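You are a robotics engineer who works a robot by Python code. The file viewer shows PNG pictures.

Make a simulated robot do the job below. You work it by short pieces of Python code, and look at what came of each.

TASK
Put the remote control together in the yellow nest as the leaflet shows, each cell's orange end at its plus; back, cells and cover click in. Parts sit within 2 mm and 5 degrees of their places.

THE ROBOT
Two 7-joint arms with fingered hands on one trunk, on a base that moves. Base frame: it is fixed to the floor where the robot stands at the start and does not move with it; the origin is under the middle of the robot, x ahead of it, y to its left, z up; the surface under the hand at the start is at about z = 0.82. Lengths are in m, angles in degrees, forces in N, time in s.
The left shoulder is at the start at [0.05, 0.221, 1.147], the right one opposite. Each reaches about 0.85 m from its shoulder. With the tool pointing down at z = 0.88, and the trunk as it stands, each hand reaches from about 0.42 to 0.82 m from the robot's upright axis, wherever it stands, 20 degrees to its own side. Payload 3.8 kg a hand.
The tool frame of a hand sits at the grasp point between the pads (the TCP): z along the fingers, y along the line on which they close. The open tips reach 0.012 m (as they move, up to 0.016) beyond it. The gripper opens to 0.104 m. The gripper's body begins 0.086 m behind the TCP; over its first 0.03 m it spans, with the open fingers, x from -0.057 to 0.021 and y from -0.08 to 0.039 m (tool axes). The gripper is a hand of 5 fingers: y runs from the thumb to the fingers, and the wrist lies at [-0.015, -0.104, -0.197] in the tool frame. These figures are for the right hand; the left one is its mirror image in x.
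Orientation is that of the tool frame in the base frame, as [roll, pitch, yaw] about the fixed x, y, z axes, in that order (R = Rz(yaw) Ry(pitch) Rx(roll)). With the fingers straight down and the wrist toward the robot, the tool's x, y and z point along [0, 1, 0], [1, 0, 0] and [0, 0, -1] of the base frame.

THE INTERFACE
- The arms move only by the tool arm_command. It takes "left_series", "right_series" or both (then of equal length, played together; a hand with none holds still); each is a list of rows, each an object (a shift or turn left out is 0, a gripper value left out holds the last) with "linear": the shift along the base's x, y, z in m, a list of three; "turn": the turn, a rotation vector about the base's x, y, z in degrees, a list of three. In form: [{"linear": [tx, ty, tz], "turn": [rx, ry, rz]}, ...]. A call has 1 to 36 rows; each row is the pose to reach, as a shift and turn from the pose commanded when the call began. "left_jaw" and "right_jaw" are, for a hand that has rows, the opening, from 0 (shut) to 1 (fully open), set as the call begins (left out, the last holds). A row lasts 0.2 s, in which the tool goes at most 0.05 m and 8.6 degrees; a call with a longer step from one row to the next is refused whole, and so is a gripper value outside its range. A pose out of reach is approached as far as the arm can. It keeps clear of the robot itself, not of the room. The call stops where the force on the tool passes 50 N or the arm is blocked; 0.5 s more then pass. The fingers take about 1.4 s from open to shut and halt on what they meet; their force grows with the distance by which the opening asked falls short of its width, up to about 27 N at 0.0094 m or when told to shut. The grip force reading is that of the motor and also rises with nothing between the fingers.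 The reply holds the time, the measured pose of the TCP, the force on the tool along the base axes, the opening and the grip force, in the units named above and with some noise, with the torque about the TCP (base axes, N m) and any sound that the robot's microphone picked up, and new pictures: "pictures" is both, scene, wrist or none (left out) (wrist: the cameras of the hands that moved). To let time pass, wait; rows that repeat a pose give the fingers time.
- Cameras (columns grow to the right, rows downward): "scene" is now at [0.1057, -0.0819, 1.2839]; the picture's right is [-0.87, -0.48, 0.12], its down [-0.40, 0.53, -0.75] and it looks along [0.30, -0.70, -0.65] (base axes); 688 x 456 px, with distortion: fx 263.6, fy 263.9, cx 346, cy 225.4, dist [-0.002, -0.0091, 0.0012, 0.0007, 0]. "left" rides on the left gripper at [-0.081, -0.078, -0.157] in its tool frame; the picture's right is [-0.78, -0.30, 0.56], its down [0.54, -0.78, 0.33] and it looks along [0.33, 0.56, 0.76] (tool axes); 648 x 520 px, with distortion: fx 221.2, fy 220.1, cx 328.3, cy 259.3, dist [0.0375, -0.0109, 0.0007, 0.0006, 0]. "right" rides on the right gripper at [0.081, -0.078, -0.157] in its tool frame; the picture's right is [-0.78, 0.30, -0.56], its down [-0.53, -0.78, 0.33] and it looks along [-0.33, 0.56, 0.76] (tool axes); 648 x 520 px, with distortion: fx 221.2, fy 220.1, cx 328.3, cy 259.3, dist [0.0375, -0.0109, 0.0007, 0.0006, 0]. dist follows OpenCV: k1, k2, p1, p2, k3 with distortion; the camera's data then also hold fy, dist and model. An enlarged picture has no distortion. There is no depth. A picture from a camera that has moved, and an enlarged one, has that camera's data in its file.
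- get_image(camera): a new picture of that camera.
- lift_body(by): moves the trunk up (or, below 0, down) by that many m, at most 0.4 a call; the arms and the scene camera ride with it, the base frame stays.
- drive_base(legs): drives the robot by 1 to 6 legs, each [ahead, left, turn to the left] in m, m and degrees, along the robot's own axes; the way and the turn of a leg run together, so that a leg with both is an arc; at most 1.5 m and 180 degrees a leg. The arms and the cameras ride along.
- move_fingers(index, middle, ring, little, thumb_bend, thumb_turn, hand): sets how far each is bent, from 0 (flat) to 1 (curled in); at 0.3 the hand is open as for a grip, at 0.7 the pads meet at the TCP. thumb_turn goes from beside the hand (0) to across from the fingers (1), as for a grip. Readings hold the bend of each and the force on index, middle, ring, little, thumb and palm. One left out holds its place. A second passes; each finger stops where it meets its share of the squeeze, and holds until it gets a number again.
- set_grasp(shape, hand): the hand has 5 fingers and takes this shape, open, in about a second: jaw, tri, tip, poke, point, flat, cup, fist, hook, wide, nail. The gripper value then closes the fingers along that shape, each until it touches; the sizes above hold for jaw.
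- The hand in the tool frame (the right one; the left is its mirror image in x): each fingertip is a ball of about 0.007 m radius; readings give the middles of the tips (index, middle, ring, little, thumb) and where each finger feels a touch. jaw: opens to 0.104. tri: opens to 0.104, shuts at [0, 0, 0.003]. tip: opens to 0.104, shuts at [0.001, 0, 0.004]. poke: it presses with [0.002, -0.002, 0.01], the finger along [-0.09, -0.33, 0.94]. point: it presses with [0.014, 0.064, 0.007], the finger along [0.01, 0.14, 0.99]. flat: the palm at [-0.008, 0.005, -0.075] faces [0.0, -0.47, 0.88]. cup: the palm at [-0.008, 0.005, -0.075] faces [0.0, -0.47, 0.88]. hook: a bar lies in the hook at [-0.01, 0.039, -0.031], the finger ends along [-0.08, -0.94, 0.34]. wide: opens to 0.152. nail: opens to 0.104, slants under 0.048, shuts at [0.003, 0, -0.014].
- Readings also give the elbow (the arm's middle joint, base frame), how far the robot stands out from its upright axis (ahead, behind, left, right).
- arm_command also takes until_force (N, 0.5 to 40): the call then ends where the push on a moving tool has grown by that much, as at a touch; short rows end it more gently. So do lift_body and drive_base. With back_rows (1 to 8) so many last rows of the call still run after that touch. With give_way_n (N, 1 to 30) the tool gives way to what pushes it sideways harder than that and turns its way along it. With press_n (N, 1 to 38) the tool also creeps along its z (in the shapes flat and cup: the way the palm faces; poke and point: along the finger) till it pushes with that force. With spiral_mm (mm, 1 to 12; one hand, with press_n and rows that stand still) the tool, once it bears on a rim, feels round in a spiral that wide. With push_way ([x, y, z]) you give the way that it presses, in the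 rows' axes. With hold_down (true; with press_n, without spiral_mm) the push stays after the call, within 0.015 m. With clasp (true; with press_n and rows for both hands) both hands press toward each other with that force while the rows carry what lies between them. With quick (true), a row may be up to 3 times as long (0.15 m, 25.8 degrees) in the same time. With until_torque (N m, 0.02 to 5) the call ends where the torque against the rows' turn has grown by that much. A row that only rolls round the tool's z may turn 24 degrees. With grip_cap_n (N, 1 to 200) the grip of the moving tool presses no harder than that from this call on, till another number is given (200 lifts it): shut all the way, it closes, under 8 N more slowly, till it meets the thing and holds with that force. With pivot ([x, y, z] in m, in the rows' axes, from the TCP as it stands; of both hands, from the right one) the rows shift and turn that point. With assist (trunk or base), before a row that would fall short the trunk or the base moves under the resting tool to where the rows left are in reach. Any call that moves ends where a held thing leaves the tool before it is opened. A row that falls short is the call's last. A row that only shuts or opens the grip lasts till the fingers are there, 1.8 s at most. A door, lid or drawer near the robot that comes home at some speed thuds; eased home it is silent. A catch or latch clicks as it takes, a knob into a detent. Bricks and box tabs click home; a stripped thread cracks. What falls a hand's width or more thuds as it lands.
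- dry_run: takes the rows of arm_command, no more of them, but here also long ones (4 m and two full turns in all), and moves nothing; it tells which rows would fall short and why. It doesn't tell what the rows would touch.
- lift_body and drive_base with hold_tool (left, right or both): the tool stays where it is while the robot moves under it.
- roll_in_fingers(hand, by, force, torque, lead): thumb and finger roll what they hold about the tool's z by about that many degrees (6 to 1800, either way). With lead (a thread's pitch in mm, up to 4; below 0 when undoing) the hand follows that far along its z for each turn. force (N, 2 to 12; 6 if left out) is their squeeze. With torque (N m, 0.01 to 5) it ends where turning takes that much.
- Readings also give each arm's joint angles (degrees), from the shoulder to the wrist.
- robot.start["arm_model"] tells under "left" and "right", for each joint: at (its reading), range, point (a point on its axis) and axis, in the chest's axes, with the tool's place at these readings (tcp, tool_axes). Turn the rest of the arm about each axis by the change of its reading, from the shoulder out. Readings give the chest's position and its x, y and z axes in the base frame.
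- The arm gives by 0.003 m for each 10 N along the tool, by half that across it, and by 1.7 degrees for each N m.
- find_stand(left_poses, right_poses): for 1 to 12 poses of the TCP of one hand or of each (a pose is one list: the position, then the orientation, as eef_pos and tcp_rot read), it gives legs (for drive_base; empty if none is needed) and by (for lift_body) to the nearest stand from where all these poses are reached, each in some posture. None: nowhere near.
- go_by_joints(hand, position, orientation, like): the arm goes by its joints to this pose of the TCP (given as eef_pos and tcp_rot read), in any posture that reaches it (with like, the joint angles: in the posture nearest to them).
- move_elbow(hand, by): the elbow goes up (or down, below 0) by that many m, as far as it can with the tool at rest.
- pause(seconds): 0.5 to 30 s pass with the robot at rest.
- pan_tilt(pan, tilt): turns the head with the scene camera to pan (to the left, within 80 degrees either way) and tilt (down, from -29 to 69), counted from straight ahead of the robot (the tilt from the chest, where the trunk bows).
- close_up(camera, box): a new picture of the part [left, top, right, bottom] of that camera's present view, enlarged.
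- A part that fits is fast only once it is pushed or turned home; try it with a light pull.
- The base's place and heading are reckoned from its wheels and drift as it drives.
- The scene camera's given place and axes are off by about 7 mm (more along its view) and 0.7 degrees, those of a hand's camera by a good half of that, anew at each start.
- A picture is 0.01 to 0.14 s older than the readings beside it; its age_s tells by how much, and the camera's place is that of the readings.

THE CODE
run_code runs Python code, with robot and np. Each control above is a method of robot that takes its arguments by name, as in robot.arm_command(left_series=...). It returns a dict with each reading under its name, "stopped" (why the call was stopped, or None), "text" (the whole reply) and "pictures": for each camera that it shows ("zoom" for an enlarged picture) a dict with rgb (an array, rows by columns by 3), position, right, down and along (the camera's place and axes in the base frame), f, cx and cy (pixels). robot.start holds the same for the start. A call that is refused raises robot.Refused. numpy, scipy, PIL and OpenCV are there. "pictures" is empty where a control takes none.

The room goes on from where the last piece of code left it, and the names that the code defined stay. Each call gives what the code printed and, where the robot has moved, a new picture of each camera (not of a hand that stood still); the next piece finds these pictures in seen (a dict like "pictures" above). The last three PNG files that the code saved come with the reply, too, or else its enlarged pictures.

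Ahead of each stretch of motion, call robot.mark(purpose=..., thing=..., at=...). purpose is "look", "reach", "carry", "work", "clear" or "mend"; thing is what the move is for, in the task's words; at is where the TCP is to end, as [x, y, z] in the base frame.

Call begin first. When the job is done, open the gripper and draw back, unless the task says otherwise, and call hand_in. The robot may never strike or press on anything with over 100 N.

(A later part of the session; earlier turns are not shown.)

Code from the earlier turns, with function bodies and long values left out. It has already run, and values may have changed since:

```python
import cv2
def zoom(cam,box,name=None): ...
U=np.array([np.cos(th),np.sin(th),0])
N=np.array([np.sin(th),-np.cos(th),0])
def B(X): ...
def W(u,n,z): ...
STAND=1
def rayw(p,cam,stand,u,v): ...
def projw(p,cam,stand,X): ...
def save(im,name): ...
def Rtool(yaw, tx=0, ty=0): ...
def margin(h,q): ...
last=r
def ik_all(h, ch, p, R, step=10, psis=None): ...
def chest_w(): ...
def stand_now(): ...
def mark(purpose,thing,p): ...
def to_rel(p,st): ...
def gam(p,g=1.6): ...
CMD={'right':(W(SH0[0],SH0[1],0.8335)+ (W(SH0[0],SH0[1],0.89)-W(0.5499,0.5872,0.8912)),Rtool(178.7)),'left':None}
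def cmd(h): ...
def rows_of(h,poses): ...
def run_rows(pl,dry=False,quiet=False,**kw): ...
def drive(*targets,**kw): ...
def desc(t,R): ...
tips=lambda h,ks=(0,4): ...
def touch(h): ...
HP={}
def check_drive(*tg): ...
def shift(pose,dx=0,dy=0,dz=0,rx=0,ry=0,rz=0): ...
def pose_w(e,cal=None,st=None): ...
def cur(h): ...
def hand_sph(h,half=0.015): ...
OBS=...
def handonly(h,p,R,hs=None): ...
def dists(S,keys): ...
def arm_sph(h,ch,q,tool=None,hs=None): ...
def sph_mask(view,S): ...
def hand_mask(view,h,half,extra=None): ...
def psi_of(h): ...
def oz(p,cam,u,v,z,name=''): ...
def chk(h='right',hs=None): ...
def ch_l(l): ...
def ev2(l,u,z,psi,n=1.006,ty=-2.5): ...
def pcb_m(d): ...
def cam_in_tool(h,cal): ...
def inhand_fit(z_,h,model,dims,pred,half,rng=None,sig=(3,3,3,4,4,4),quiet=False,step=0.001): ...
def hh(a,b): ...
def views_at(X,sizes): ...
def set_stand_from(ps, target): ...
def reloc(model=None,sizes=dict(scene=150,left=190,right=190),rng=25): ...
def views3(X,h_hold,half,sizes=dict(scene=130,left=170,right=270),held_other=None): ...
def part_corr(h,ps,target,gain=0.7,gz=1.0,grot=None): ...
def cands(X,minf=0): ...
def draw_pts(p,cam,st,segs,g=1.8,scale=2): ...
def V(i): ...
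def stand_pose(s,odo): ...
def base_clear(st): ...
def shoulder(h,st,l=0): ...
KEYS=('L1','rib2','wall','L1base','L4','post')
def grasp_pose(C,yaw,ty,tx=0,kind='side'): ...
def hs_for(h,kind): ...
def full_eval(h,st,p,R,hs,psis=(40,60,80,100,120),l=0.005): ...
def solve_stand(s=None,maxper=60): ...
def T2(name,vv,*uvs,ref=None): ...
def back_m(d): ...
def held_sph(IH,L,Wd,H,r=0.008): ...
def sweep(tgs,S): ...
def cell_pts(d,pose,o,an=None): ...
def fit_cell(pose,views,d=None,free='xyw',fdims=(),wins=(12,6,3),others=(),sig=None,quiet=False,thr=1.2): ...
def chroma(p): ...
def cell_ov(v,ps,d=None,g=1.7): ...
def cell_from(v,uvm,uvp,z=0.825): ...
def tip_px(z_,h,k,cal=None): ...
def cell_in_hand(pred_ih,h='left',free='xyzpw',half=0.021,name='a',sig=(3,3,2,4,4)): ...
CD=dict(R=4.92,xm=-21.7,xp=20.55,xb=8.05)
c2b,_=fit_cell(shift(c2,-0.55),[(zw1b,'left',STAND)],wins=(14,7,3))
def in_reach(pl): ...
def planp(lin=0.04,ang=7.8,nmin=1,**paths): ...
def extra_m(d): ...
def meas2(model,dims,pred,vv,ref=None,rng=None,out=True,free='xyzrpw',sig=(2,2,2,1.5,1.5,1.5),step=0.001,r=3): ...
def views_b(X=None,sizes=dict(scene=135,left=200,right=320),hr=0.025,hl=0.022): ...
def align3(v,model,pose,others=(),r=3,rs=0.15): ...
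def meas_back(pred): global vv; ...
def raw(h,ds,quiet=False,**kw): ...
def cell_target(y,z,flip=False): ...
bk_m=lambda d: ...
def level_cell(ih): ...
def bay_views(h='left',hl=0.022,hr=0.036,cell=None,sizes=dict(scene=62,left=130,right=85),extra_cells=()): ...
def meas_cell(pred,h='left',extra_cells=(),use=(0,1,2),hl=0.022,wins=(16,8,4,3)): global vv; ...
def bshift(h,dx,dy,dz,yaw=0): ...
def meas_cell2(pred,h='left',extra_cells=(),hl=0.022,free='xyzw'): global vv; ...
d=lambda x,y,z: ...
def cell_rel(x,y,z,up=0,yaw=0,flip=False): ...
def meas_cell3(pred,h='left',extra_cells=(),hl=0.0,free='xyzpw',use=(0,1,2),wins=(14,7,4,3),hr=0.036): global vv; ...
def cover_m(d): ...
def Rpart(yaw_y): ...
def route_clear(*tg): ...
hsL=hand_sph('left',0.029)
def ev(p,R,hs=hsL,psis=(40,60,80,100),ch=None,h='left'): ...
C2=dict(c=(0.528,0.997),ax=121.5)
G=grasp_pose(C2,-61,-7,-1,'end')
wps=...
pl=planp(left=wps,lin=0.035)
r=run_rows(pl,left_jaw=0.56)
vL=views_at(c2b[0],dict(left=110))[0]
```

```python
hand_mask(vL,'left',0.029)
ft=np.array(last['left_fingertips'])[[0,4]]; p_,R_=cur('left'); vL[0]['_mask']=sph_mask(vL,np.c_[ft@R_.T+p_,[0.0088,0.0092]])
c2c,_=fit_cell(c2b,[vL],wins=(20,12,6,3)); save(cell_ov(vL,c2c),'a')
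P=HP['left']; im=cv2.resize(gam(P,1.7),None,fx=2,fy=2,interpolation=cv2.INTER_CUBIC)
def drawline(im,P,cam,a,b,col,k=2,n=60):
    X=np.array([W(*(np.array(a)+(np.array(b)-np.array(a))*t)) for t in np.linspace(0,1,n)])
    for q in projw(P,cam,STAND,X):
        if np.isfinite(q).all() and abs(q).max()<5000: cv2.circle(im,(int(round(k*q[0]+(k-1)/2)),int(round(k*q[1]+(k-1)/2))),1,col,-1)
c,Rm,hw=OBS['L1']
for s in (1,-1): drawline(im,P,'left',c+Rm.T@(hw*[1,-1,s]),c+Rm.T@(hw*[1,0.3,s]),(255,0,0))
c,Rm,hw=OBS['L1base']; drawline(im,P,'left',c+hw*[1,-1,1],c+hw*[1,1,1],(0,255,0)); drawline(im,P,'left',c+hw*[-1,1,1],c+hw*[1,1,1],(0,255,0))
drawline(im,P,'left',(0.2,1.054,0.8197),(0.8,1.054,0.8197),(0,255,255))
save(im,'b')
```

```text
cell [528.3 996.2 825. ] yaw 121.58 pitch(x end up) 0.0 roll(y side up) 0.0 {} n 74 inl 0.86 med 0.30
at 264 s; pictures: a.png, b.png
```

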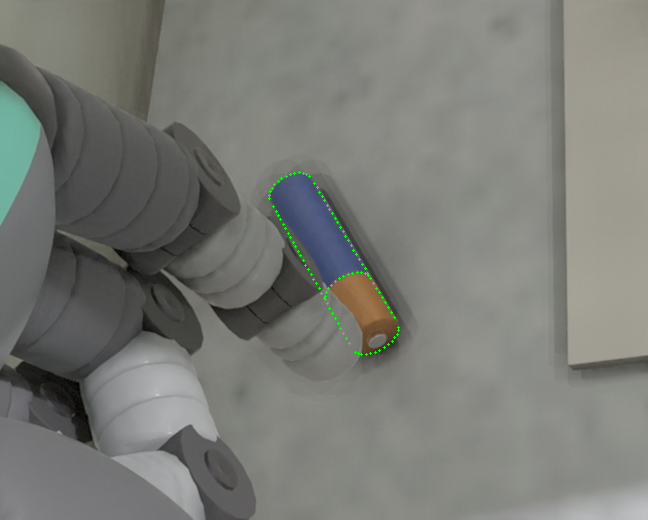

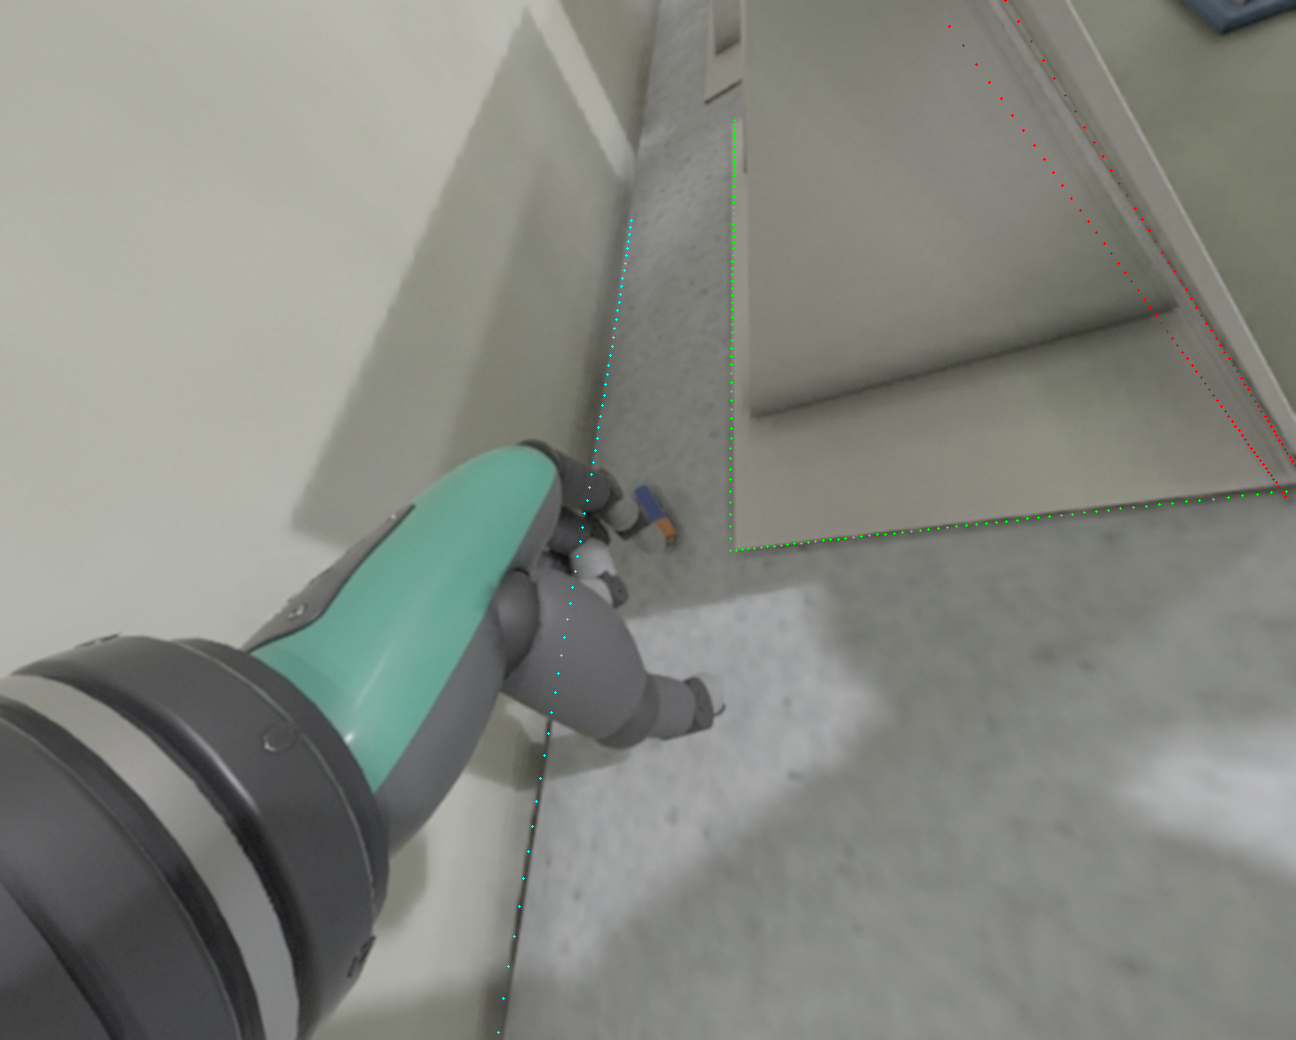

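```python
C2=dict(c=(0.5283,0.9964),ax=121.55)
for yaw in (-59,-60,-61,-62):
    print(yaw,[(ty,tx,*[round(1000*dists(handonly('left',*grasp_pose(C2,yaw,ty,tx,'end'),hsL),[k]).min(),1) for k in ('L1','wall')]) for ty in (-4,-5.5,-7) for tx in (-1,1)])
G=grasp_pose(C2,-60.5,-6,-0.5,'end')
for dz,yaw in ((0.014,-60.5),(0.014,-63),(0.014,-65),(0.03,-63),(0.03,-66)):
    S=handonly('left',G[0]+[0,0,dz],Rtool(yaw,-0.5,-6),hsL); print(dz,yaw,[round(1000*dists(S,[k]).min(),1) for k in ('L1','wall')])
S=handonly('left',*G,hsL); dw=dists(S,['wall']); i=np.argsort(dw)[:4]; print(hsL[i].round(3),dw[i]); dl=dists(S,['L1']); i=np.argsort(dl)[:3]; print(hsL[i].round(3),dl[i],B(S[i,:3]))
```

```text
-59 [(-4, -1, np.float64(-1.5), np.float64(9.8)), (-4, 1, np.float64(-3.0), np.float64(8.5)), (-5.5, -1, np.float64(2.0), np.float64(8.1)), (-5.5, 1, np.float64(0.2), np.float64(6.8)), (-7, -1, np.float64(5.5), np.float64(6.5)), (-7, 1, np.float64(3.7), np.float64(5.2))]
-60 [(-4, -1, np.float64(0.1), np.float64(9.7)), (-4, 1, np.float64(-1.8), np.float64(8.4)), (-5.5, -1, np.float64(3.6), np.float64(8.0)), (-5.5, 1, np.float64(1.5), np.float64(6.7)), (-7, -1, np.float64(7.1), np.float64(6.4)), (-7, 1, np.float64(5.0), np.float64(5.1))]
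-61 [(-4, -1, np.float64(1.8), np.float64(9.7)), (-4, 1, np.float64(-0.5), np.float64(8.4)), (-5.5, -1, np.float64(5.3), np.float64(8.0)), (-5.5, 1, np.float64(2.9), np.float64(6.7)), (-7, -1, np.float64(8.8), np.float64(6.3)), (-7, 1, np.float64(6.4), np.float64(5.0))]
-62 [(-4, -1, np.float64(3.6), np.float64(9.6)), (-4, 1, np.float64(0.9), np.float64(8.4)), (-5.5, -1, np.float64(7.0), np.float64(7.9)), (-5.5, 1, np.float64(4.3), np.float64(6.7)), (-7, -1, np.float64(10.5), np.float64(6.2)), (-7, 1, np.float64(7.8), np.float64(5.0))]
0.014 -60.5 [np.float64(-0.0), np.float64(7.1)]
0.014 -63 [np.float64(4.5), np.float64(7.0)]
0.014 -65 [np.float64(8.1), np.float64(7.0)]
0.03 -63 [np.float64(0.9), np.float64(7.0)]
0.03 -66 [np.float64(6.4), np.float64(7.0)]
[[ 0.046  0.026 -0.075  0.011]
 [ 0.041  0.02  -0.085  0.017]
 [ 0.046  0.025 -0.069  0.011]
 [ 0.046  0.024 -0.064  0.011]] [0.0071 0.0075 0.0082 0.0092]
[[-0.085 -0.085 -0.167  0.021]
 [-0.08  -0.085 -0.17   0.012]
 [-0.074 -0.085 -0.171  0.012]] [0.0049 0.0177 0.0234] [[0.5708 0.8958 1.0067]
 [0.5734 0.9003 1.0092]
 [0.5766 0.9059 1.0092]]
at 264 s; pictures: none, as the robot has not moved
```

```python
z_=zoom('left',[470,0,648,250]); save(gam(z_,1.7),'a'); print(z_['rgb'].shape)
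```

```text
(520, 648, 3)
at 264 s; pictures: a.png
```

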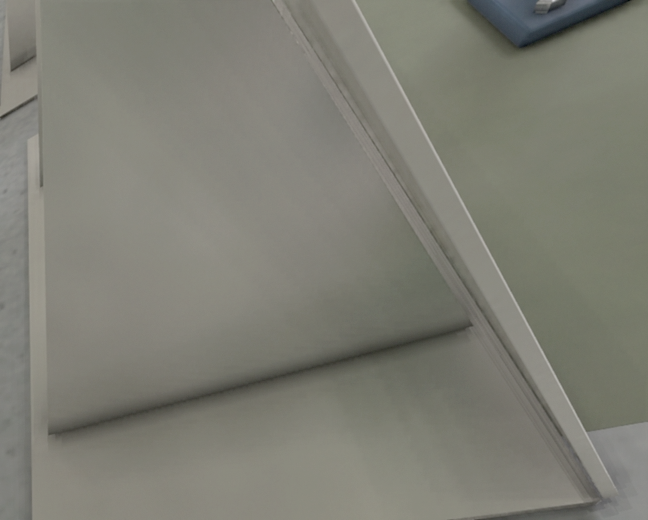

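```python
def onu(p,cam,u,v,U0):
    o,d_=rayw(p,cam,STAND,u,v); o=B(o); d2=B(o2:=None) if False else np.array([d_@U,d_@N,d_[2]]); return o+d2*(U0-o[0])/d2[0]
c,Rm,hw=OBS['L1']
for nm,pts in (('front',[(353,0),(470,215),(617,493)]),('back',[(313,0),(445,225),(603,497)])):
    for q in pts:
        X=onu(z_,'left',*q,0.555); print(nm,X.round(4),(Rm@(X-c)*1000).round(1))
print(B(pose_w(dict(p=z_,cam='left',stand=STAND))[1]))
```

```text
front [0.555  0.8515 0.9885] [211.1  39.2  -6.6]
front [0.555  0.8299 0.9513] [211.1  -3.8  -6.7]
front [0.555  0.7617 0.8325] [ 211.1 -140.8   -6.4]
back [0.555  0.8557 0.9906] [211.1  43.1  -4.1]
back [0.555  0.8328 0.951 ] [211.1  -2.7  -4. ]
back [0.555  0.7637 0.8307] [ 211.1 -141.4   -3.8]
[0.6411 0.8785 1.0276]
at 264 s; pictures: none, as the robot has not moved
```

```python
c,Rm,hw=OBS['L1']; OBS['L1']=(c+Rm[2]*(-0.0052),Rm,np.array([0.2112,hw[1],0.0017]))
for yaw in (-58.5,-59.5,-61):
    print(yaw,[(ty,*[float(round(1000*dists(handonly('left',*grasp_pose(C2,yaw,ty,-0.5,'end'),hsL),[k]).min(),1)) for k in ('L1','wall')]) for ty in (-4,-5.5,-7)])
G=grasp_pose(C2,-59.5,-6.5,-0.5,'end'); print(B(G[0]))
wps=[(W(0.565,0.982,0.852),Rtool(-65,-0.5,-6.5)),(G[0]+[0,0,0.0145]+0.004*U-0.002*N,Rtool(-63.5,-0.5,-6.5)),(G[0]+[0,0,0.010],Rtool(-62,-0.5,-6.5))]
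pl=planp(left=wps,lin=0.012)
cellS=np.array([np.r_[shift(c2c,x)[0],0.005] for x in np.linspace(-18,18,19)])
def tipgap(p,R):
    ft=np.array(last['left_fingertips'])[[0,4]]@R.T+p
    return [round(1000*(np.linalg.norm(cellS[:,:3]-f,axis=1).min()-0.005-0.0085),1) for f in ft]
print(len(pl['left']),in_reach(pl))
for p,R in pl['left']:
    S=handonly('left',p,R,hsL); print(B(p).round(4),[round(1000*dists(S,[k]).min()) for k in ('L1','wall','L1base')],tipgap(p,R),ev(p,R,psis=(60,))[:1])
```

```text
-58.5 [(-4, 2.3, 9.5), (-5.5, 5.5, 7.9), (-7, 9.0, 6.2)]
-59.5 [(-4, 3.5, 9.5), (-5.5, 6.9, 7.8), (-7, 10.3, 6.1)]
-61 [(-4, 5.6, 9.4), (-5.5, 9.0, 7.6), (-7, 12.5, 6.0)]
[0.5286 0.9968 0.8325]
8 True
[0.5897 0.968  0.8627] [67, 35, 42] [np.float64(23.8), np.float64(80.4)] [(60, 26, 49, 35, 86, 114)]
[0.581  0.9729 0.8589] [58, 30, 43] [np.float64(17.5), np.float64(69.8)] [(60, 27, 49, 30, 82, 105)]
[0.5712 0.9783 0.855 ] [47, 25, 44] [np.float64(13.2), np.float64(58.1)] [(60, 29, 50, 25, 78, 96)]
[0.5609 0.9833 0.8518] [36, 20, 42] [np.float64(10.0), np.float64(46.4)] [(60, 30, 50, 20, 74, 87)]
[0.5502 0.9878 0.8497] [26, 15, 35] [np.float64(7.8), np.float64(34.9)] [(60, 31, 50, 15, 71, 79)]
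[0.5395 0.9921 0.8473] [16, 11, 29] [np.float64(6.3), np.float64(23.7)] [(60, 32, 51, 11, 69, 70)]
[0.5322 0.9952 0.8444] [11, 8, 27] [np.float64(7.6), np.float64(15.4)] [(60, 34, 52, 8, 68, 64)]
[0.5286 0.9968 0.8425] [9, 6, 26] [np.float64(9.1), np.float64(11.0)] [(60, 34, 52, 6, 67, 61)]
at 264 s; pictures: scene
```

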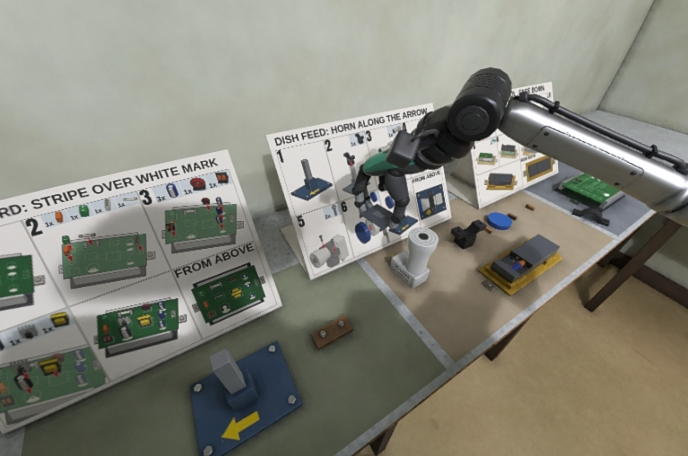

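```python
r=run_rows(pl,until_force=3)
HP['left']=robot.get_image(camera='left')['pictures']['left']
touch('left')
vL=views_at(c2c[0],dict(left=130))[0]
ft=np.array(last['left_fingertips'])[[0,4]]; p_,R_=cur('left'); vL[0]['_mask']=sph_mask(vL,np.c_[ft@R_.T+p_,[0.0088,0.0092]])
c2d,_=fit_cell(c2c,[vL],wins=(20,12,6,3)); save(cell_ov(vL,c2d),'a')
print('ball mid',B(p_+R_@np.array([0,-0.001,0.004])).round(4))
```

```text
t 267.5 stopped: None
  left [0.5295 0.9956 0.8428] yaw -62.1 tilt [-0.3 -6.5] F [-1.1 -0.3  0. ] w 0.0599 g 0.0 ff [0.1, 0.0, 0.0, 0.0, 0.1, 0.1] 
     q [38.1, 62.6, -10.8, 53.1, 94.3, -80.3, -63.0] elb [0.611 0.651 1.039]
  > left joints allow a turn about the tool's z of: [20.0, -180.0]
left tips [[-0.0004, 0.0356, 0.0038], [0.0079, -0.0037, -0.047], [0.0252, -0.0073, -0.0568], [0.0363, -0.0076, -0.0617], [0.0002, -0.0377, 0.0027]] []
cell [528.7 995.5 825. ] yaw 121.57 pitch(x end up) 0.0 roll(y side up) 0.0 {} n 112 inl 0.89 med 0.39
ball mid [0.5301 0.9947 0.8388]
at 268 s; pictures: scene, left, a.png
```

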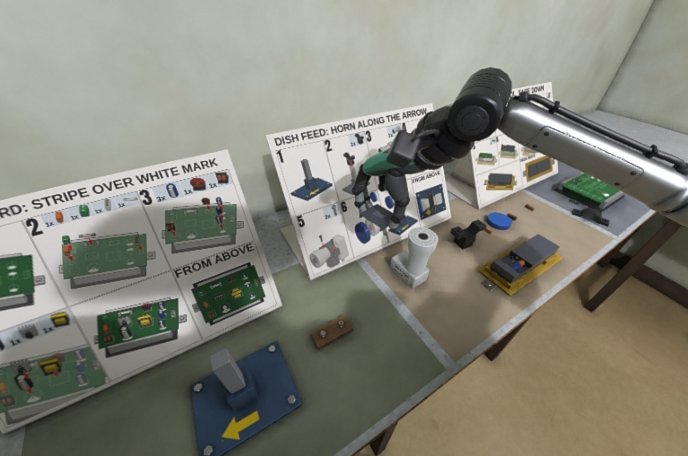

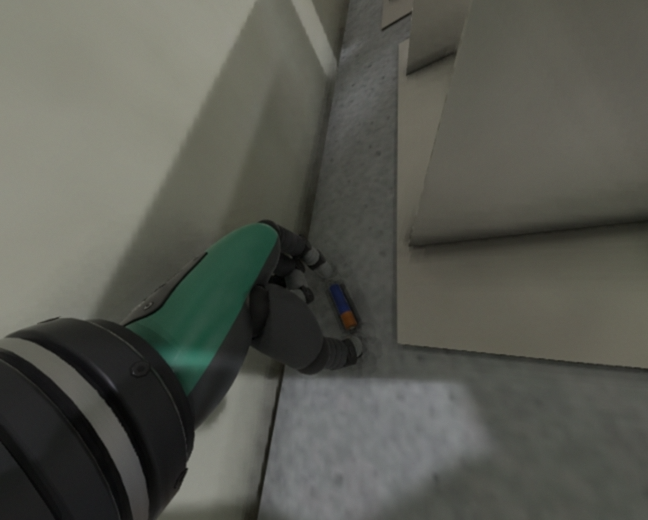

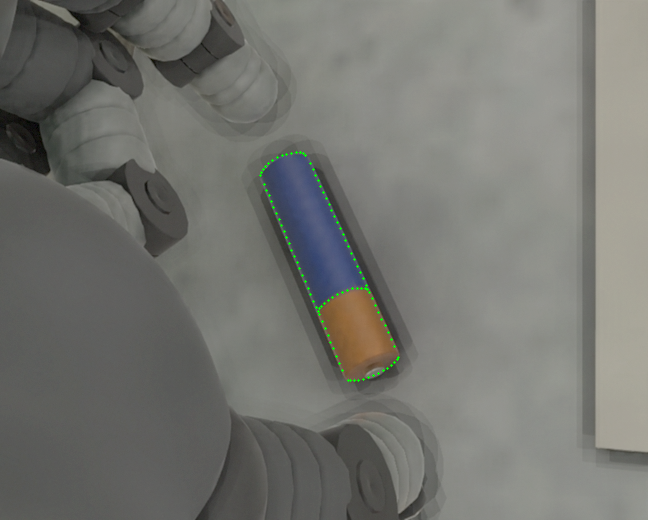

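```python
pc_,Rc_=cmd('left'); print(B(pc_).round(4))
lat=-0.0006*U+0.0004*N
Rg=Rtool(-59.0,-0.5,-6.5)
wps=[(pc_+lat*0.7+[0,0,-0.004],Rtool(-60.5,-0.5,-6.5)),(pc_+lat+[0,0,-0.007],Rg),(pc_+lat+[0,0,-0.009],Rg),(pc_+lat+[0,0,-0.011],Rg),(pc_+lat+[0,0,-0.0125],Rg)]
print([[round(1000*dists(handonly('left',p,R,hsL),[k]).min()) for k in ('L1','wall')] for p,R in wps])
r=run_rows({'left':wps},until_force=1.5)
touch('left')
HP['left']=robot.get_image(camera='left')['pictures']['left']
vL=views_at(c2c[0],dict(left=130))[0]
ft=np.array(last['left_fingertips'])[[0,4]]; p_,R_=cur('left'); vL[0]['_mask']=sph_mask(vL,np.c_[ft@R_.T+p_,[0.0088,0.0092]])
c2d,_=fit_cell(c2d,[vL],wins=(20,12,6,3)); save(cell_ov(vL,c2d),'a')
print('tips in cell frame',[(c2d[1].T@(t-c2d[0])*1000).round(1) for t in tips('left')])
```

```text
[0.5286 0.9968 0.8425]
[[8, 6], [7, 6], [8, 6], [9, 6], [10, 6]]
t 269.1 stopped: stopped in row 5 (left hand): the force on the tool changed by as much as was asked; the commanded pose now lies on the row's line, as far along as the tool got
  left [0.528  0.9945 0.8321] yaw -59.3 tilt [-0.2 -6.4] F [ 0.6 -0.1  0.4] w 0.06 g 0.0 ff [0.0, 0.0, 0.1, 0.0, 0.8, 0.0] 
     q [34.8, 62.7, -9.6, 54.9, 94.6, -77.2, -60.4] elb [0.614 0.646 1.035]
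  > left joints allow a turn about the tool's z of: [20.0, -180.0]
  > stopped in row 5 (left hand): the force on the tool changed by as much as was asked; the commanded pose now lies on the row's line, as far along as the tool got
left tips [[-0.0004, 0.0356, 0.0038], [0.0079, -0.0037, -0.047], [0.0252, -0.0073, -0.0568], [0.0363, -0.0076, -0.0617], [-0.0001, -0.0381, 0.003]] ['left_touch: [-, -, -, -, [0.0052, -0.0407, 0.0111]]']
cell [528.4 995.2 825. ] yaw 121.46 pitch(x end up) 0.0 roll(y side up) 0.0 {} n 112 inl 0.88 med 0.43
tips in cell frame [array([-35.6,   2.2,   3.5]), array([38.1,  0.7,  4.1])]
at 269 s; pictures: scene, left, a.png
```

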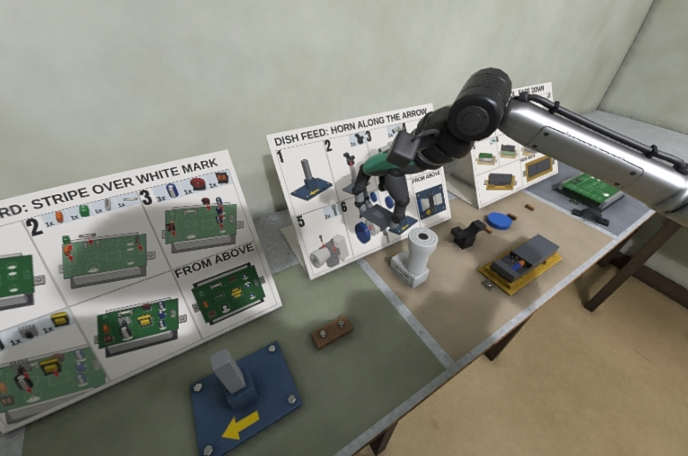

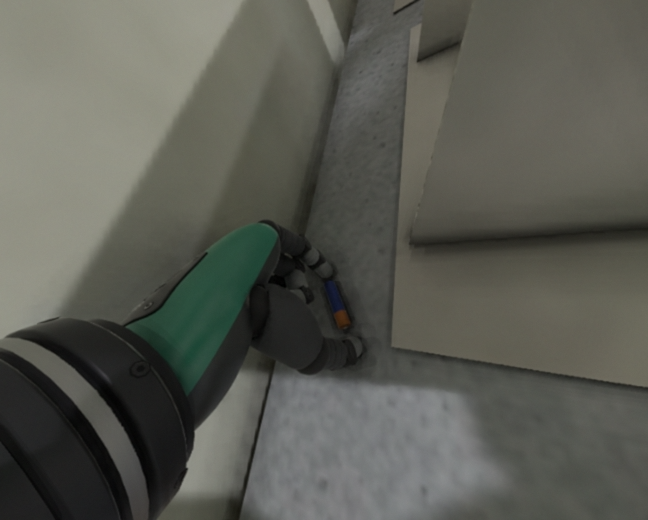

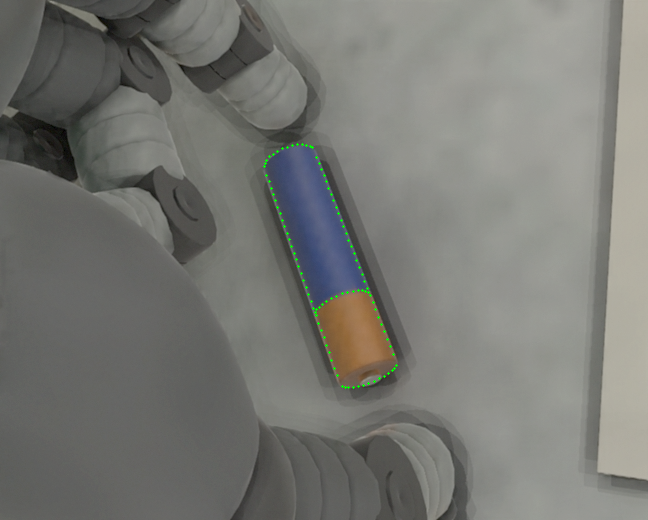

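```python
for z in (0.824,0.8245,0.825):
    c0=(np.r_[c2d[0][:2],z],c2d[1]); c_,_=fit_cell(c0,[vL],wins=(8,4,3))
    print(z,[(c_[1].T@(t-c_[0])*1000).round(1) for t in tips('left')])
c_,_=fit_cell(c2d,[vL],free='xyzw',wins=(6,3)); print([(c_[1].T@(t-c_[0])*1000).round(1) for t in tips('left')])
im=cell_ov(vL,c_)
for t in tips('left'):
    q=projw(*vL,t)[0]; dist=np.linalg.norm(t-pose_w(dict(p=vL[0],cam='left',stand=STAND))[1]); cv2.circle(im,(int(q[0]),int(q[1])),int(vL[0]['f']*0.007/dist),(255,0,0),1)
save(im,'a')
```

```text
cell [528.2 995.7 824. ] yaw 121.42 pitch(x end up) 0.0 roll(y side up) 0.0 {} n 112 inl 0.92 med 0.35
0.824 [array([-35.2,   2.5,   4.5]), array([38.5,  1.1,  5.1])]
cell [528.3 995.5 824.5] yaw 121.44 pitch(x end up) 0.0 roll(y side up) 0.0 {} n 112 inl 0.90 med 0.37
0.8245 [array([-35.4,   2.3,   4. ]), array([38.3,  0.9,  4.6])]
cell [528.4 995.2 825. ] yaw 121.46 pitch(x end up) 0.0 roll(y side up) 0.0 {} n 112 inl 0.87 med 0.42
0.825 [array([-35.6,   2.2,   3.5]), array([38.1,  0.7,  4.1])]
cell [528.1 996.  823.5] yaw 121.41 pitch(x end up) 0.0 roll(y side up) 0.0 {} n 112 inl 0.92 med 0.33
[array([-35. ,   2.6,   5. ]), array([38.7,  1.3,  5.5])]
at 269 s; pictures: a.png
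```

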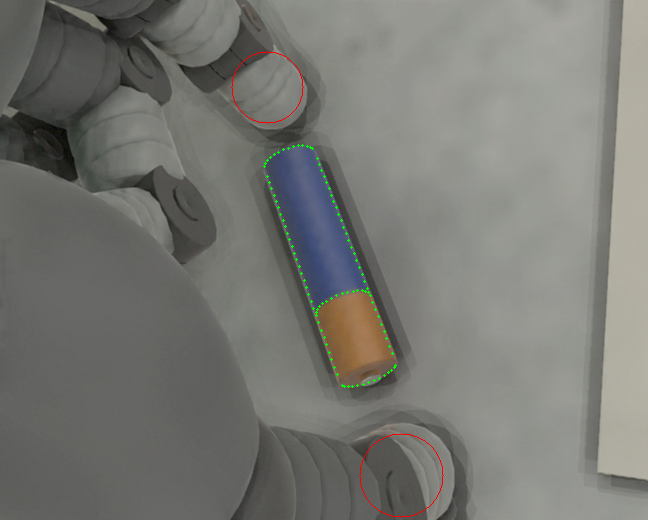

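```python
dl=c2d[1]@np.array([-0.0005,-0.0013,-0.0002])
r=raw('left',[dl],until_force=4)
touch('left')
HP['left']=robot.get_image(camera='left')['pictures']['left']
vL=views_at(c2c[0],dict(left=130))[0]
ft=np.array(last['left_fingertips'])[[0,4]]; p_,R_=cur('left'); vL[0]['_mask']=sph_mask(vL,np.c_[ft@R_.T+p_,[0.0088,0.0092]])
c2d=(np.r_[c2d[0][:2],0.8243],c2d[1]); c2d,_=fit_cell(c2d,[vL],wins=(12,6,3)); save(cell_ov(vL,c2d),'a')
print('tips in cell frame',[(c2d[1].T@(t-c2d[0])*1000).round(1) for t in tips('left')])
```

```text
t 269.8 stopped: None
  left [0.5288 0.9962 0.8319] yaw -59.3 tilt [-0.2 -6.5] F [ 0.9 -0.7  1. ] w 0.0574 g 0.1 ff [0.1, 0.1, 0.0, 0.0, 0.4, 0.0] 
     q [35.5, 62.4, -9.9, 54.2, 94.3, -77.4, -60.8] elb [0.613 0.647 1.036]
  > left joints allow a turn about the tool's z of: [20.0, -180.0]
left tips [[-0.0004, 0.0356, 0.0038], [0.0079, -0.0037, -0.047], [0.0252, -0.0073, -0.0568], [0.0363, -0.0076, -0.0617], [-0.0001, -0.0357, 0.0014]] ['left_touch: [-, -, -, -, [0.006, -0.0391, 0.0114]]']
cell [528.8 995.7 824.3] yaw 121.49 pitch(x end up) 0.0 roll(y side up) 0.0 {} n 112 inl 0.93 med 0.30
tips in cell frame [array([-35.8,   0.9,   4. ]), array([35.4, -0.7,  6.1])]
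at 270 s; pictures: scene, a.png
```

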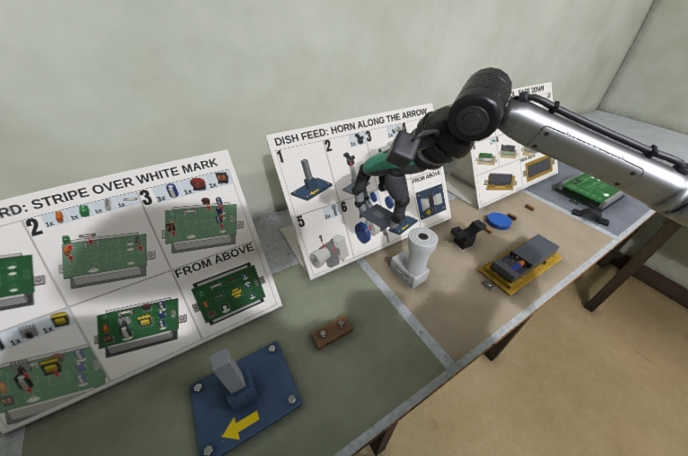

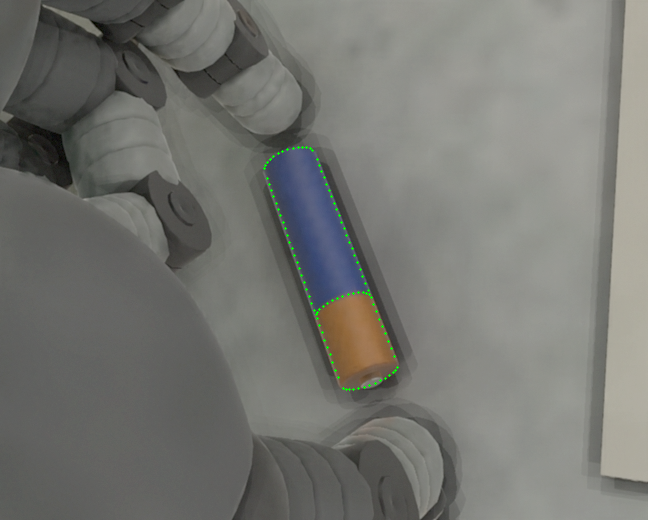

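```python
r=raw('left',[[0,0,0.0]],left_jaw=0.0,grip_cap_n=6)
touch('left')
HP['left']=robot.get_image(camera='left')['pictures']['left']
vL=views_at(c2c[0],dict(left=110))[0]
ft=np.array(last['left_fingertips'])[[0,4]]; p_,R_=cur('left'); vL[0]['_mask']=sph_mask(vL,np.c_[ft@R_.T+p_,[0.0088,0.0092]])
c2e,_=fit_cell(c2d,[vL],wins=(12,6,3)); save(cell_ov(vL,c2e),'a')
print('tips in cell frame',[(c2e[1].T@(t-c2e[0])*1000).round(1) for t in tips('left')])
```

```text
t 271.5 stopped: None
  left [0.5285 0.9963 0.8323] yaw -59.3 tilt [-0.2 -6.5] F [-0.8 -0.4  1.2] w 0.039 g 6.2 ff [5.9, 0.1, 0.0, 0.0, 6.9, 0.0] 
     q [35.5, 62.5, -9.9, 54.2, 94.3, -77.4, -60.7] elb [0.611 0.647 1.035]
  > left joints allow a turn about the tool's z of: [20.0, -180.0]
left tips [[-0.0004, 0.0241, 0.0041], [0.0079, -0.0043, -0.0534], [0.025, -0.0071, -0.0608], [0.0357, -0.0077, -0.0653], [-0.0003, -0.0311, 0.003]] ['left_touch: [[-0.0002, 0.0186, 0.0036], -, -, -, [0.001, -0.0258, 0.0037]]']
cell [528.  996.2 824.3] yaw 121.14 pitch(x end up) 0.0 roll(y side up) 0.0 {} n 59 inl 0.97 med 0.13
tips in cell frame [array([-23.7,   0.7,   4.1]), array([31.5,  0. ,  5. ])]
at 272 s; pictures: scene, left, a.png
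```

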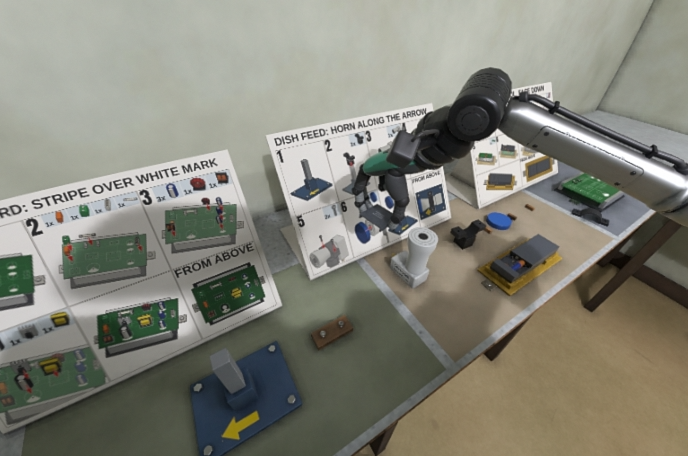

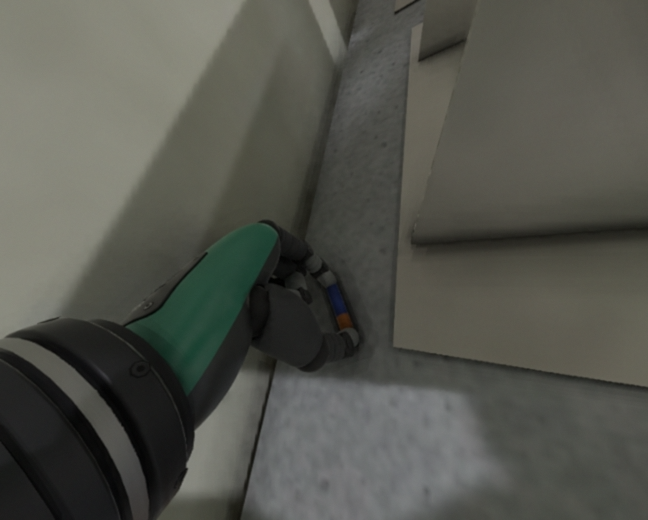

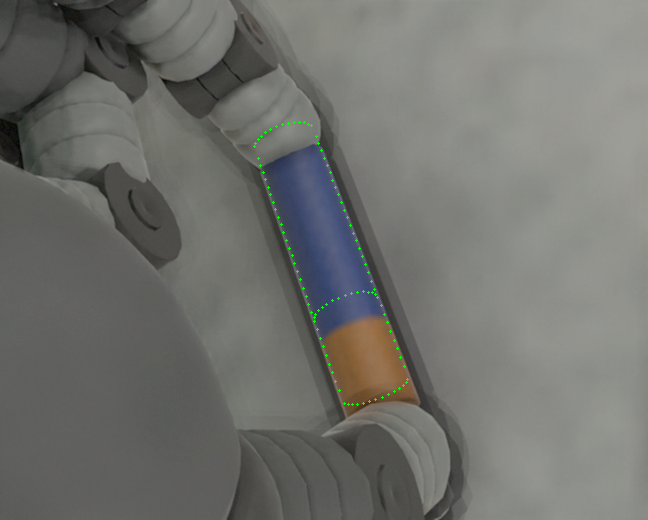

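```python
mark('carry','second cell',W(0.595,0.965,0.865))
r=raw('left',[[0,0,0.001],[0,0,0.0025]+0.0005*U,[0,0,0.005]+0.0015*U-0.0005*N])
touch('left')
HP['left']=robot.get_image(camera='left')['pictures']['left']
predih=(np.array([0.0,-0.0036,0.008]),np.array([[0,-1,0],[-1,0,0],[0,0,-1.]]).T)
print(np.linalg.det(predih[1]))
IH2=cell_in_hand(predih)
```

```text
t 272.5 stopped: None
  left [0.5296 0.9962 0.8374] yaw -59.3 tilt [-0.4 -6.4] F [-0.6 -0.5  0.2] w 0.0391 g 6.4 ff [6.1, 0.1, 0.1, 0.0, 6.1, 0.0] 
     q [35.5, 62.9, -9.6, 54.7, 94.4, -77.8, -60.4] elb [0.613 0.647 1.034]
  > left joints allow a turn about the tool's z of: [20.0, -180.0]
left tips [[-0.0004, 0.0241, 0.0041], [0.0076, -0.0041, -0.0582], [0.0246, -0.0044, -0.065], [0.0369, -0.0051, -0.0702], [0.0006, -0.0299, 0.0035]] ['left_touch: [[0.0006, 0.0187, 0.0039], -, -, -, [-0.0001, -0.0252, 0.003]]']
1.0
cell [531.6 994.9 830.4] yaw 121.72 pitch(x end up) 2.0 roll(y side up) 6.4 {} n 85 inl 0.95 med 0.19
in tool [ 0.4 -3.6  7.2] axis [-0.022 -0.999 -0.038]
at 273 s; pictures: scene, left, a.png
```

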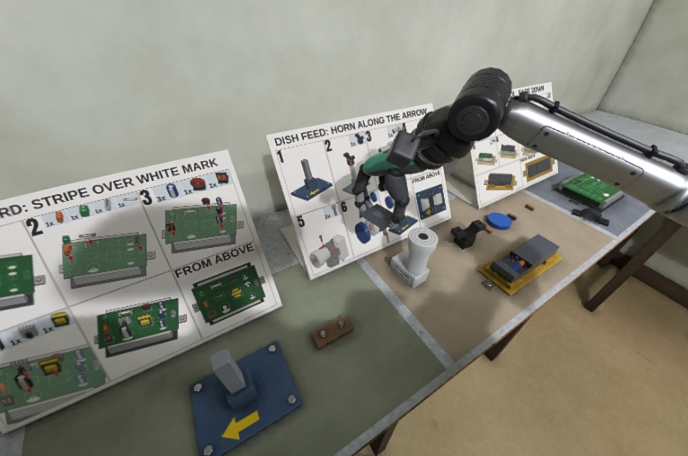

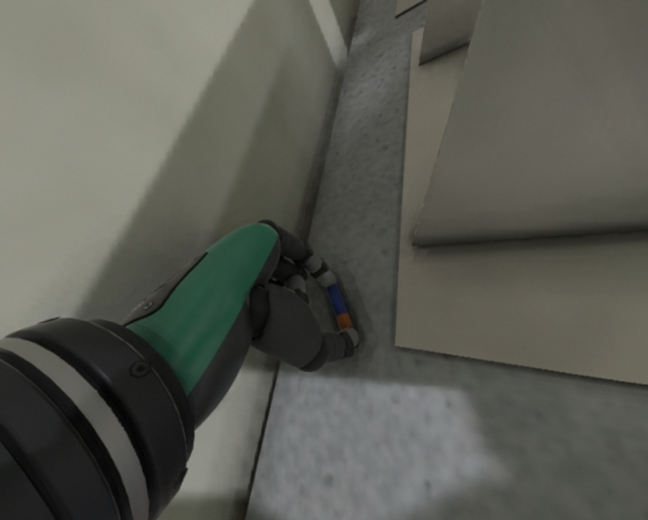

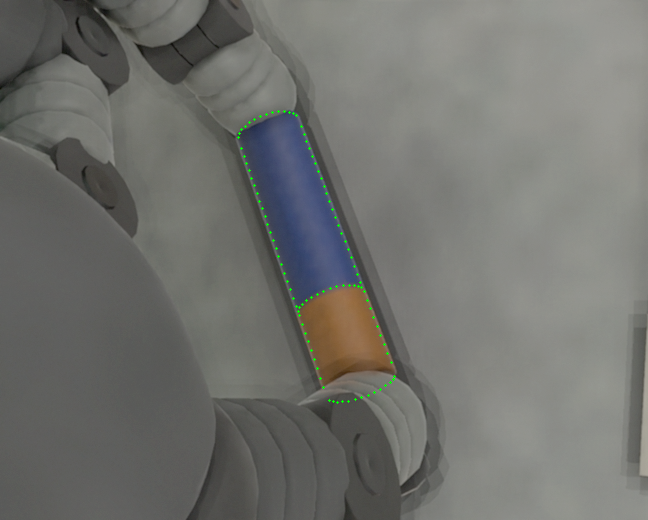

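```python
hsL2=hand_sph('left',0.021)
p0,R0=cur('left')
wps=[(W(0.5375,0.9925,0.8435),Rtool(-62.5,-0.5,-6.5)),(W(0.565,0.981,0.853),Rtool(-65,-0.5,-6.5)),(W(0.595,0.963,0.866),Rtool(-66,-1,-6.5)),(W(0.635,0.92,0.895),Rtool(-61,-1,-5)),(W(0.65,0.835,0.97),Rtool(-52,-0.5,-2)),(W(0.625,0.80,1.005),Rtool(-48))]
pl1=planp(left=wps[:2],lin=0.010)
CM=CMD['left']; CMD['left']=wps[1]; pl2=planp(left=wps[2:],lin=0.03); CMD['left']=CM
pl={'left':pl1['left']+pl2['left']}
print(len(pl['left']),in_reach(pl))
for p,R in pl['left']:
    S=handonly('left',p,R,hsL2); print(B(p).round(4),[round(1000*dists(S,[k]).min()) for k in ('L1','wall','L1base')],ev(p,R,hs=hsL2,psis=(60,))[:1])
```

```text
17 True
[0.5334 0.9944 0.84  ] [9, 9, 25] [(60, 35, 53, 9, 72, 65)]
[0.5399 0.9916 0.8437] [15, 12, 26] [(60, 34, 52, 12, 72, 71)]
[0.5477 0.9882 0.8469] [22, 15, 29] [(60, 32, 51, 15, 73, 77)]
[0.5557 0.9849 0.8498] [30, 18, 34] [(60, 31, 51, 18, 74, 83)]
[0.5618 0.9823 0.8519] [36, 21, 38] [(60, 30, 50, 21, 75, 88)]
[0.565 0.981 0.853] [40, 22, 41] [(60, 30, 50, 22, 76, 91)]
[0.5771 0.9731 0.8587] [52, 30, 40] [(60, 28, 51, 30, 84, 103)]
[0.5959 0.9591 0.8685] [73, 45, 43] [(60, 27, 54, 43, 99, 123)]
[0.6141 0.9415 0.8806] [87, 63, 58] [(60, 26, 60, 58, 122, 143)]
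[0.6286 0.9225 0.8944] [76, 83, 77] [(60, 26, 66, 76, 144, 161)]
[0.6371 0.9024 0.9108] [64, 104, 96] [(60, 5, 73, 64, 153, 176)]
[0.6417 0.8815 0.929 ] [56, 125, 114] [(60, 15, 80, 56, 165, 191)]
[0.645  0.8605 0.9475] [51, 147, 132] [(60, 23, 87, 51, 180, 207)]
[0.6452 0.8401 0.966 ] [47, 169, 149] [(60, 24, 93, 47, 197, 195)]
[0.6385 0.821  0.9842] [45, 189, 163] [(60, 21, 100, 45, 210, 187)]
[0.63   0.8072 0.9978] [49, 204, 173] [(60, 19, 105, 49, 220, 184)]
[0.625 0.8   1.005] [53, 211, 179] [(60, 18, 108, 53, 226, 183)]
at 273 s; pictures: scene
```

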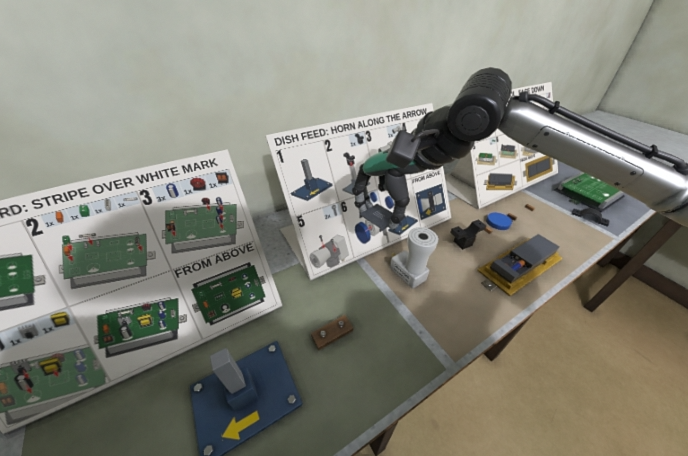

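```python
rows=pl['left']; rows=rows[:4]+rows[5:]
mark('carry','second cell',rows[-1][0])
r=run_rows({'left':rows})
touch('left')
HP['left']=robot.get_image(camera='left')['pictures']['left']
IH2=cell_in_hand(IH2)
tg=[(0.25,0.15,-12),(-0.43,0.13,-1.7)]
check_drive(*tg)
for h in ('left','right'):
    S=np.vstack(list(arm_sph(h,chest_w(),last[h+'_joint angles'],cur(h),hand_sph(h,0.025)).values()))
    print(h,sweep(tg,S), np.round(to_rel(cur(h)[0],stand_now()),3),psi_of(h))
print(chest_w()[0][2])
```

```text
t 276.1 stopped: None
  left [0.6244 0.8002 1.0029] yaw -47.5 tilt [-0.1 -0.1] F [-0.6 -0.2 -0.2] w 0.0387 g 6.6 ff [6.0, 0.1, 0.0, 0.1, 5.9, 0.1] 
     q [-25.5, 49.1, 77.2, 108.2, 89.7, -101.7, -36.5] elb [0.68  0.482 1.001]
  > left joints allow a turn about the tool's z of: [70.0, -120.0]
left tips [[-0.0004, 0.0241, 0.0041], [0.0076, -0.0041, -0.0582], [0.0246, -0.0044, -0.065], [0.0369, -0.0051, -0.0702], [0.0006, -0.0299, 0.0035]] ['left_touch: [[-0.0004, 0.0196, 0.0043], -, -, -, [0.0002, -0.0246, 0.003]]']
cell [626.9 796.  998.2] yaw 135.06 pitch(x end up) 4.7 roll(y side up) 0.0 {} n 86 inl 1.00 med 0.14
in tool [-0.8 -4.7  5.1] axis [-0.044 -0.996 -0.083]
(0.25, 0.15, -12) clear 0.037
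(-0.43, 0.13, -1.7) clear 0.128
left ((69, 'L1'), (196, 'post')) [0.276 0.557 1.003] (np.float64(43.22887683826432), np.float64(0.4124359984298841))
right ((47, 'horn'), (169, 'L3')) [ 0.52  -0.082  0.997] (np.float64(76.0077900518345), np.float64(0.4060598112757353))
1.1533
at 276 s; pictures: scene, left, a.png
```

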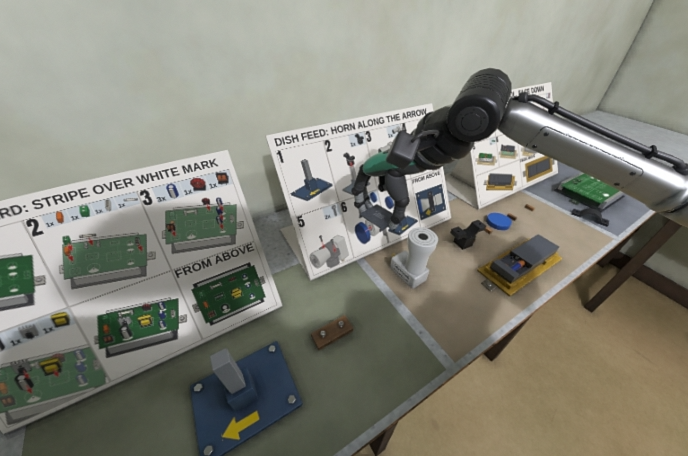

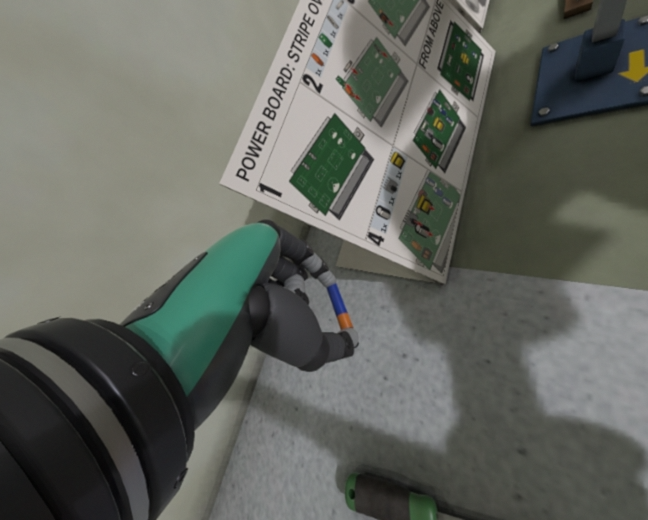

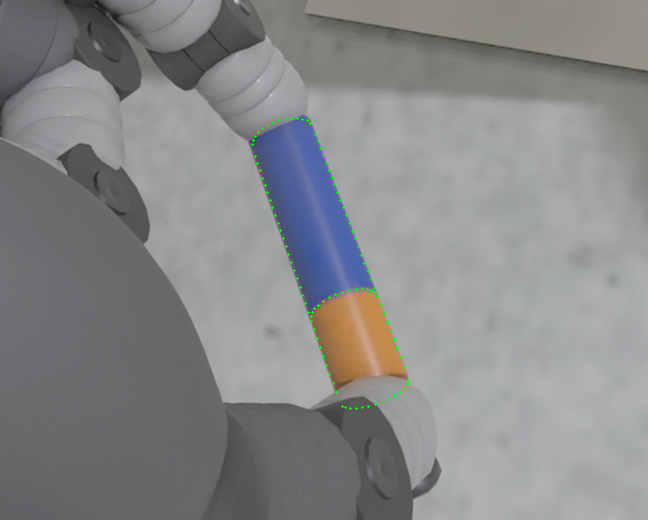

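```python
mark('carry','second cell',cell_target(7.15,20.3,True)[0]+[0,0,0.007])
r=drive(*tg)
touch('left'); touch('right')
for c in ('right','left'): HP[c]=robot.get_image(camera=c)['pictures'][c]
```

```text
t 281.0 stopped: None
  left [0.1123 0.4157 1.0014] yaw -21.6 tilt [-0.1 -0.1] F [0.7 0.1 0.9] w 0.0387 g 6.5 ff [5.9, 0.0, 0.0, 0.0, 5.9, 0.1] 
     q [-25.5, 49.0, 77.3, 108.3, 89.6, -101.8, -36.6] elb [0.02  0.106 1.002]
  right [-0.53    0.6514  0.9963] yaw 39.0 tilt [-0.1 -0. ] F [-0.2  0.1 -0.6] w 0.0437 g 12.0 ff [6.1, 5.2, 0.0, 0.1, 11.4, 0.0] 
     q [85.6, 47.7, -67.6, 109.8, 73.8, -70.0, 20.4] elb [-0.866  0.39   1.109]
stand [-0.44   0.131 -1.002] out [0.579, 0.389, 0.664, 0.492]
left tips [[-0.0004, 0.0241, 0.0041], [0.0076, -0.0041, -0.0582], [0.0246, -0.0044, -0.065], [0.0369, -0.0051, -0.0702], [0.0006, -0.0299, 0.0035]] ['left_touch: [[-0.0003, 0.0196, 0.0041], -, -, -, [0.0007, -0.0242, 0.0022]]']
right tips [[0.0091, 0.0276, 0.0044], [-0.0082, 0.0283, 0.0027], [-0.0253, -0.0056, -0.0652], [-0.0372, -0.0059, -0.0703], [0.0009, -0.0322, 0.0028]] ['right_touch: [[0.0089, 0.0234, 0.0046], [-0.008, 0.0234, 0.0038], -, -, [0.0016, -0.0271, 0.0022]]']
at 281 s; pictures: scene, right, left
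```

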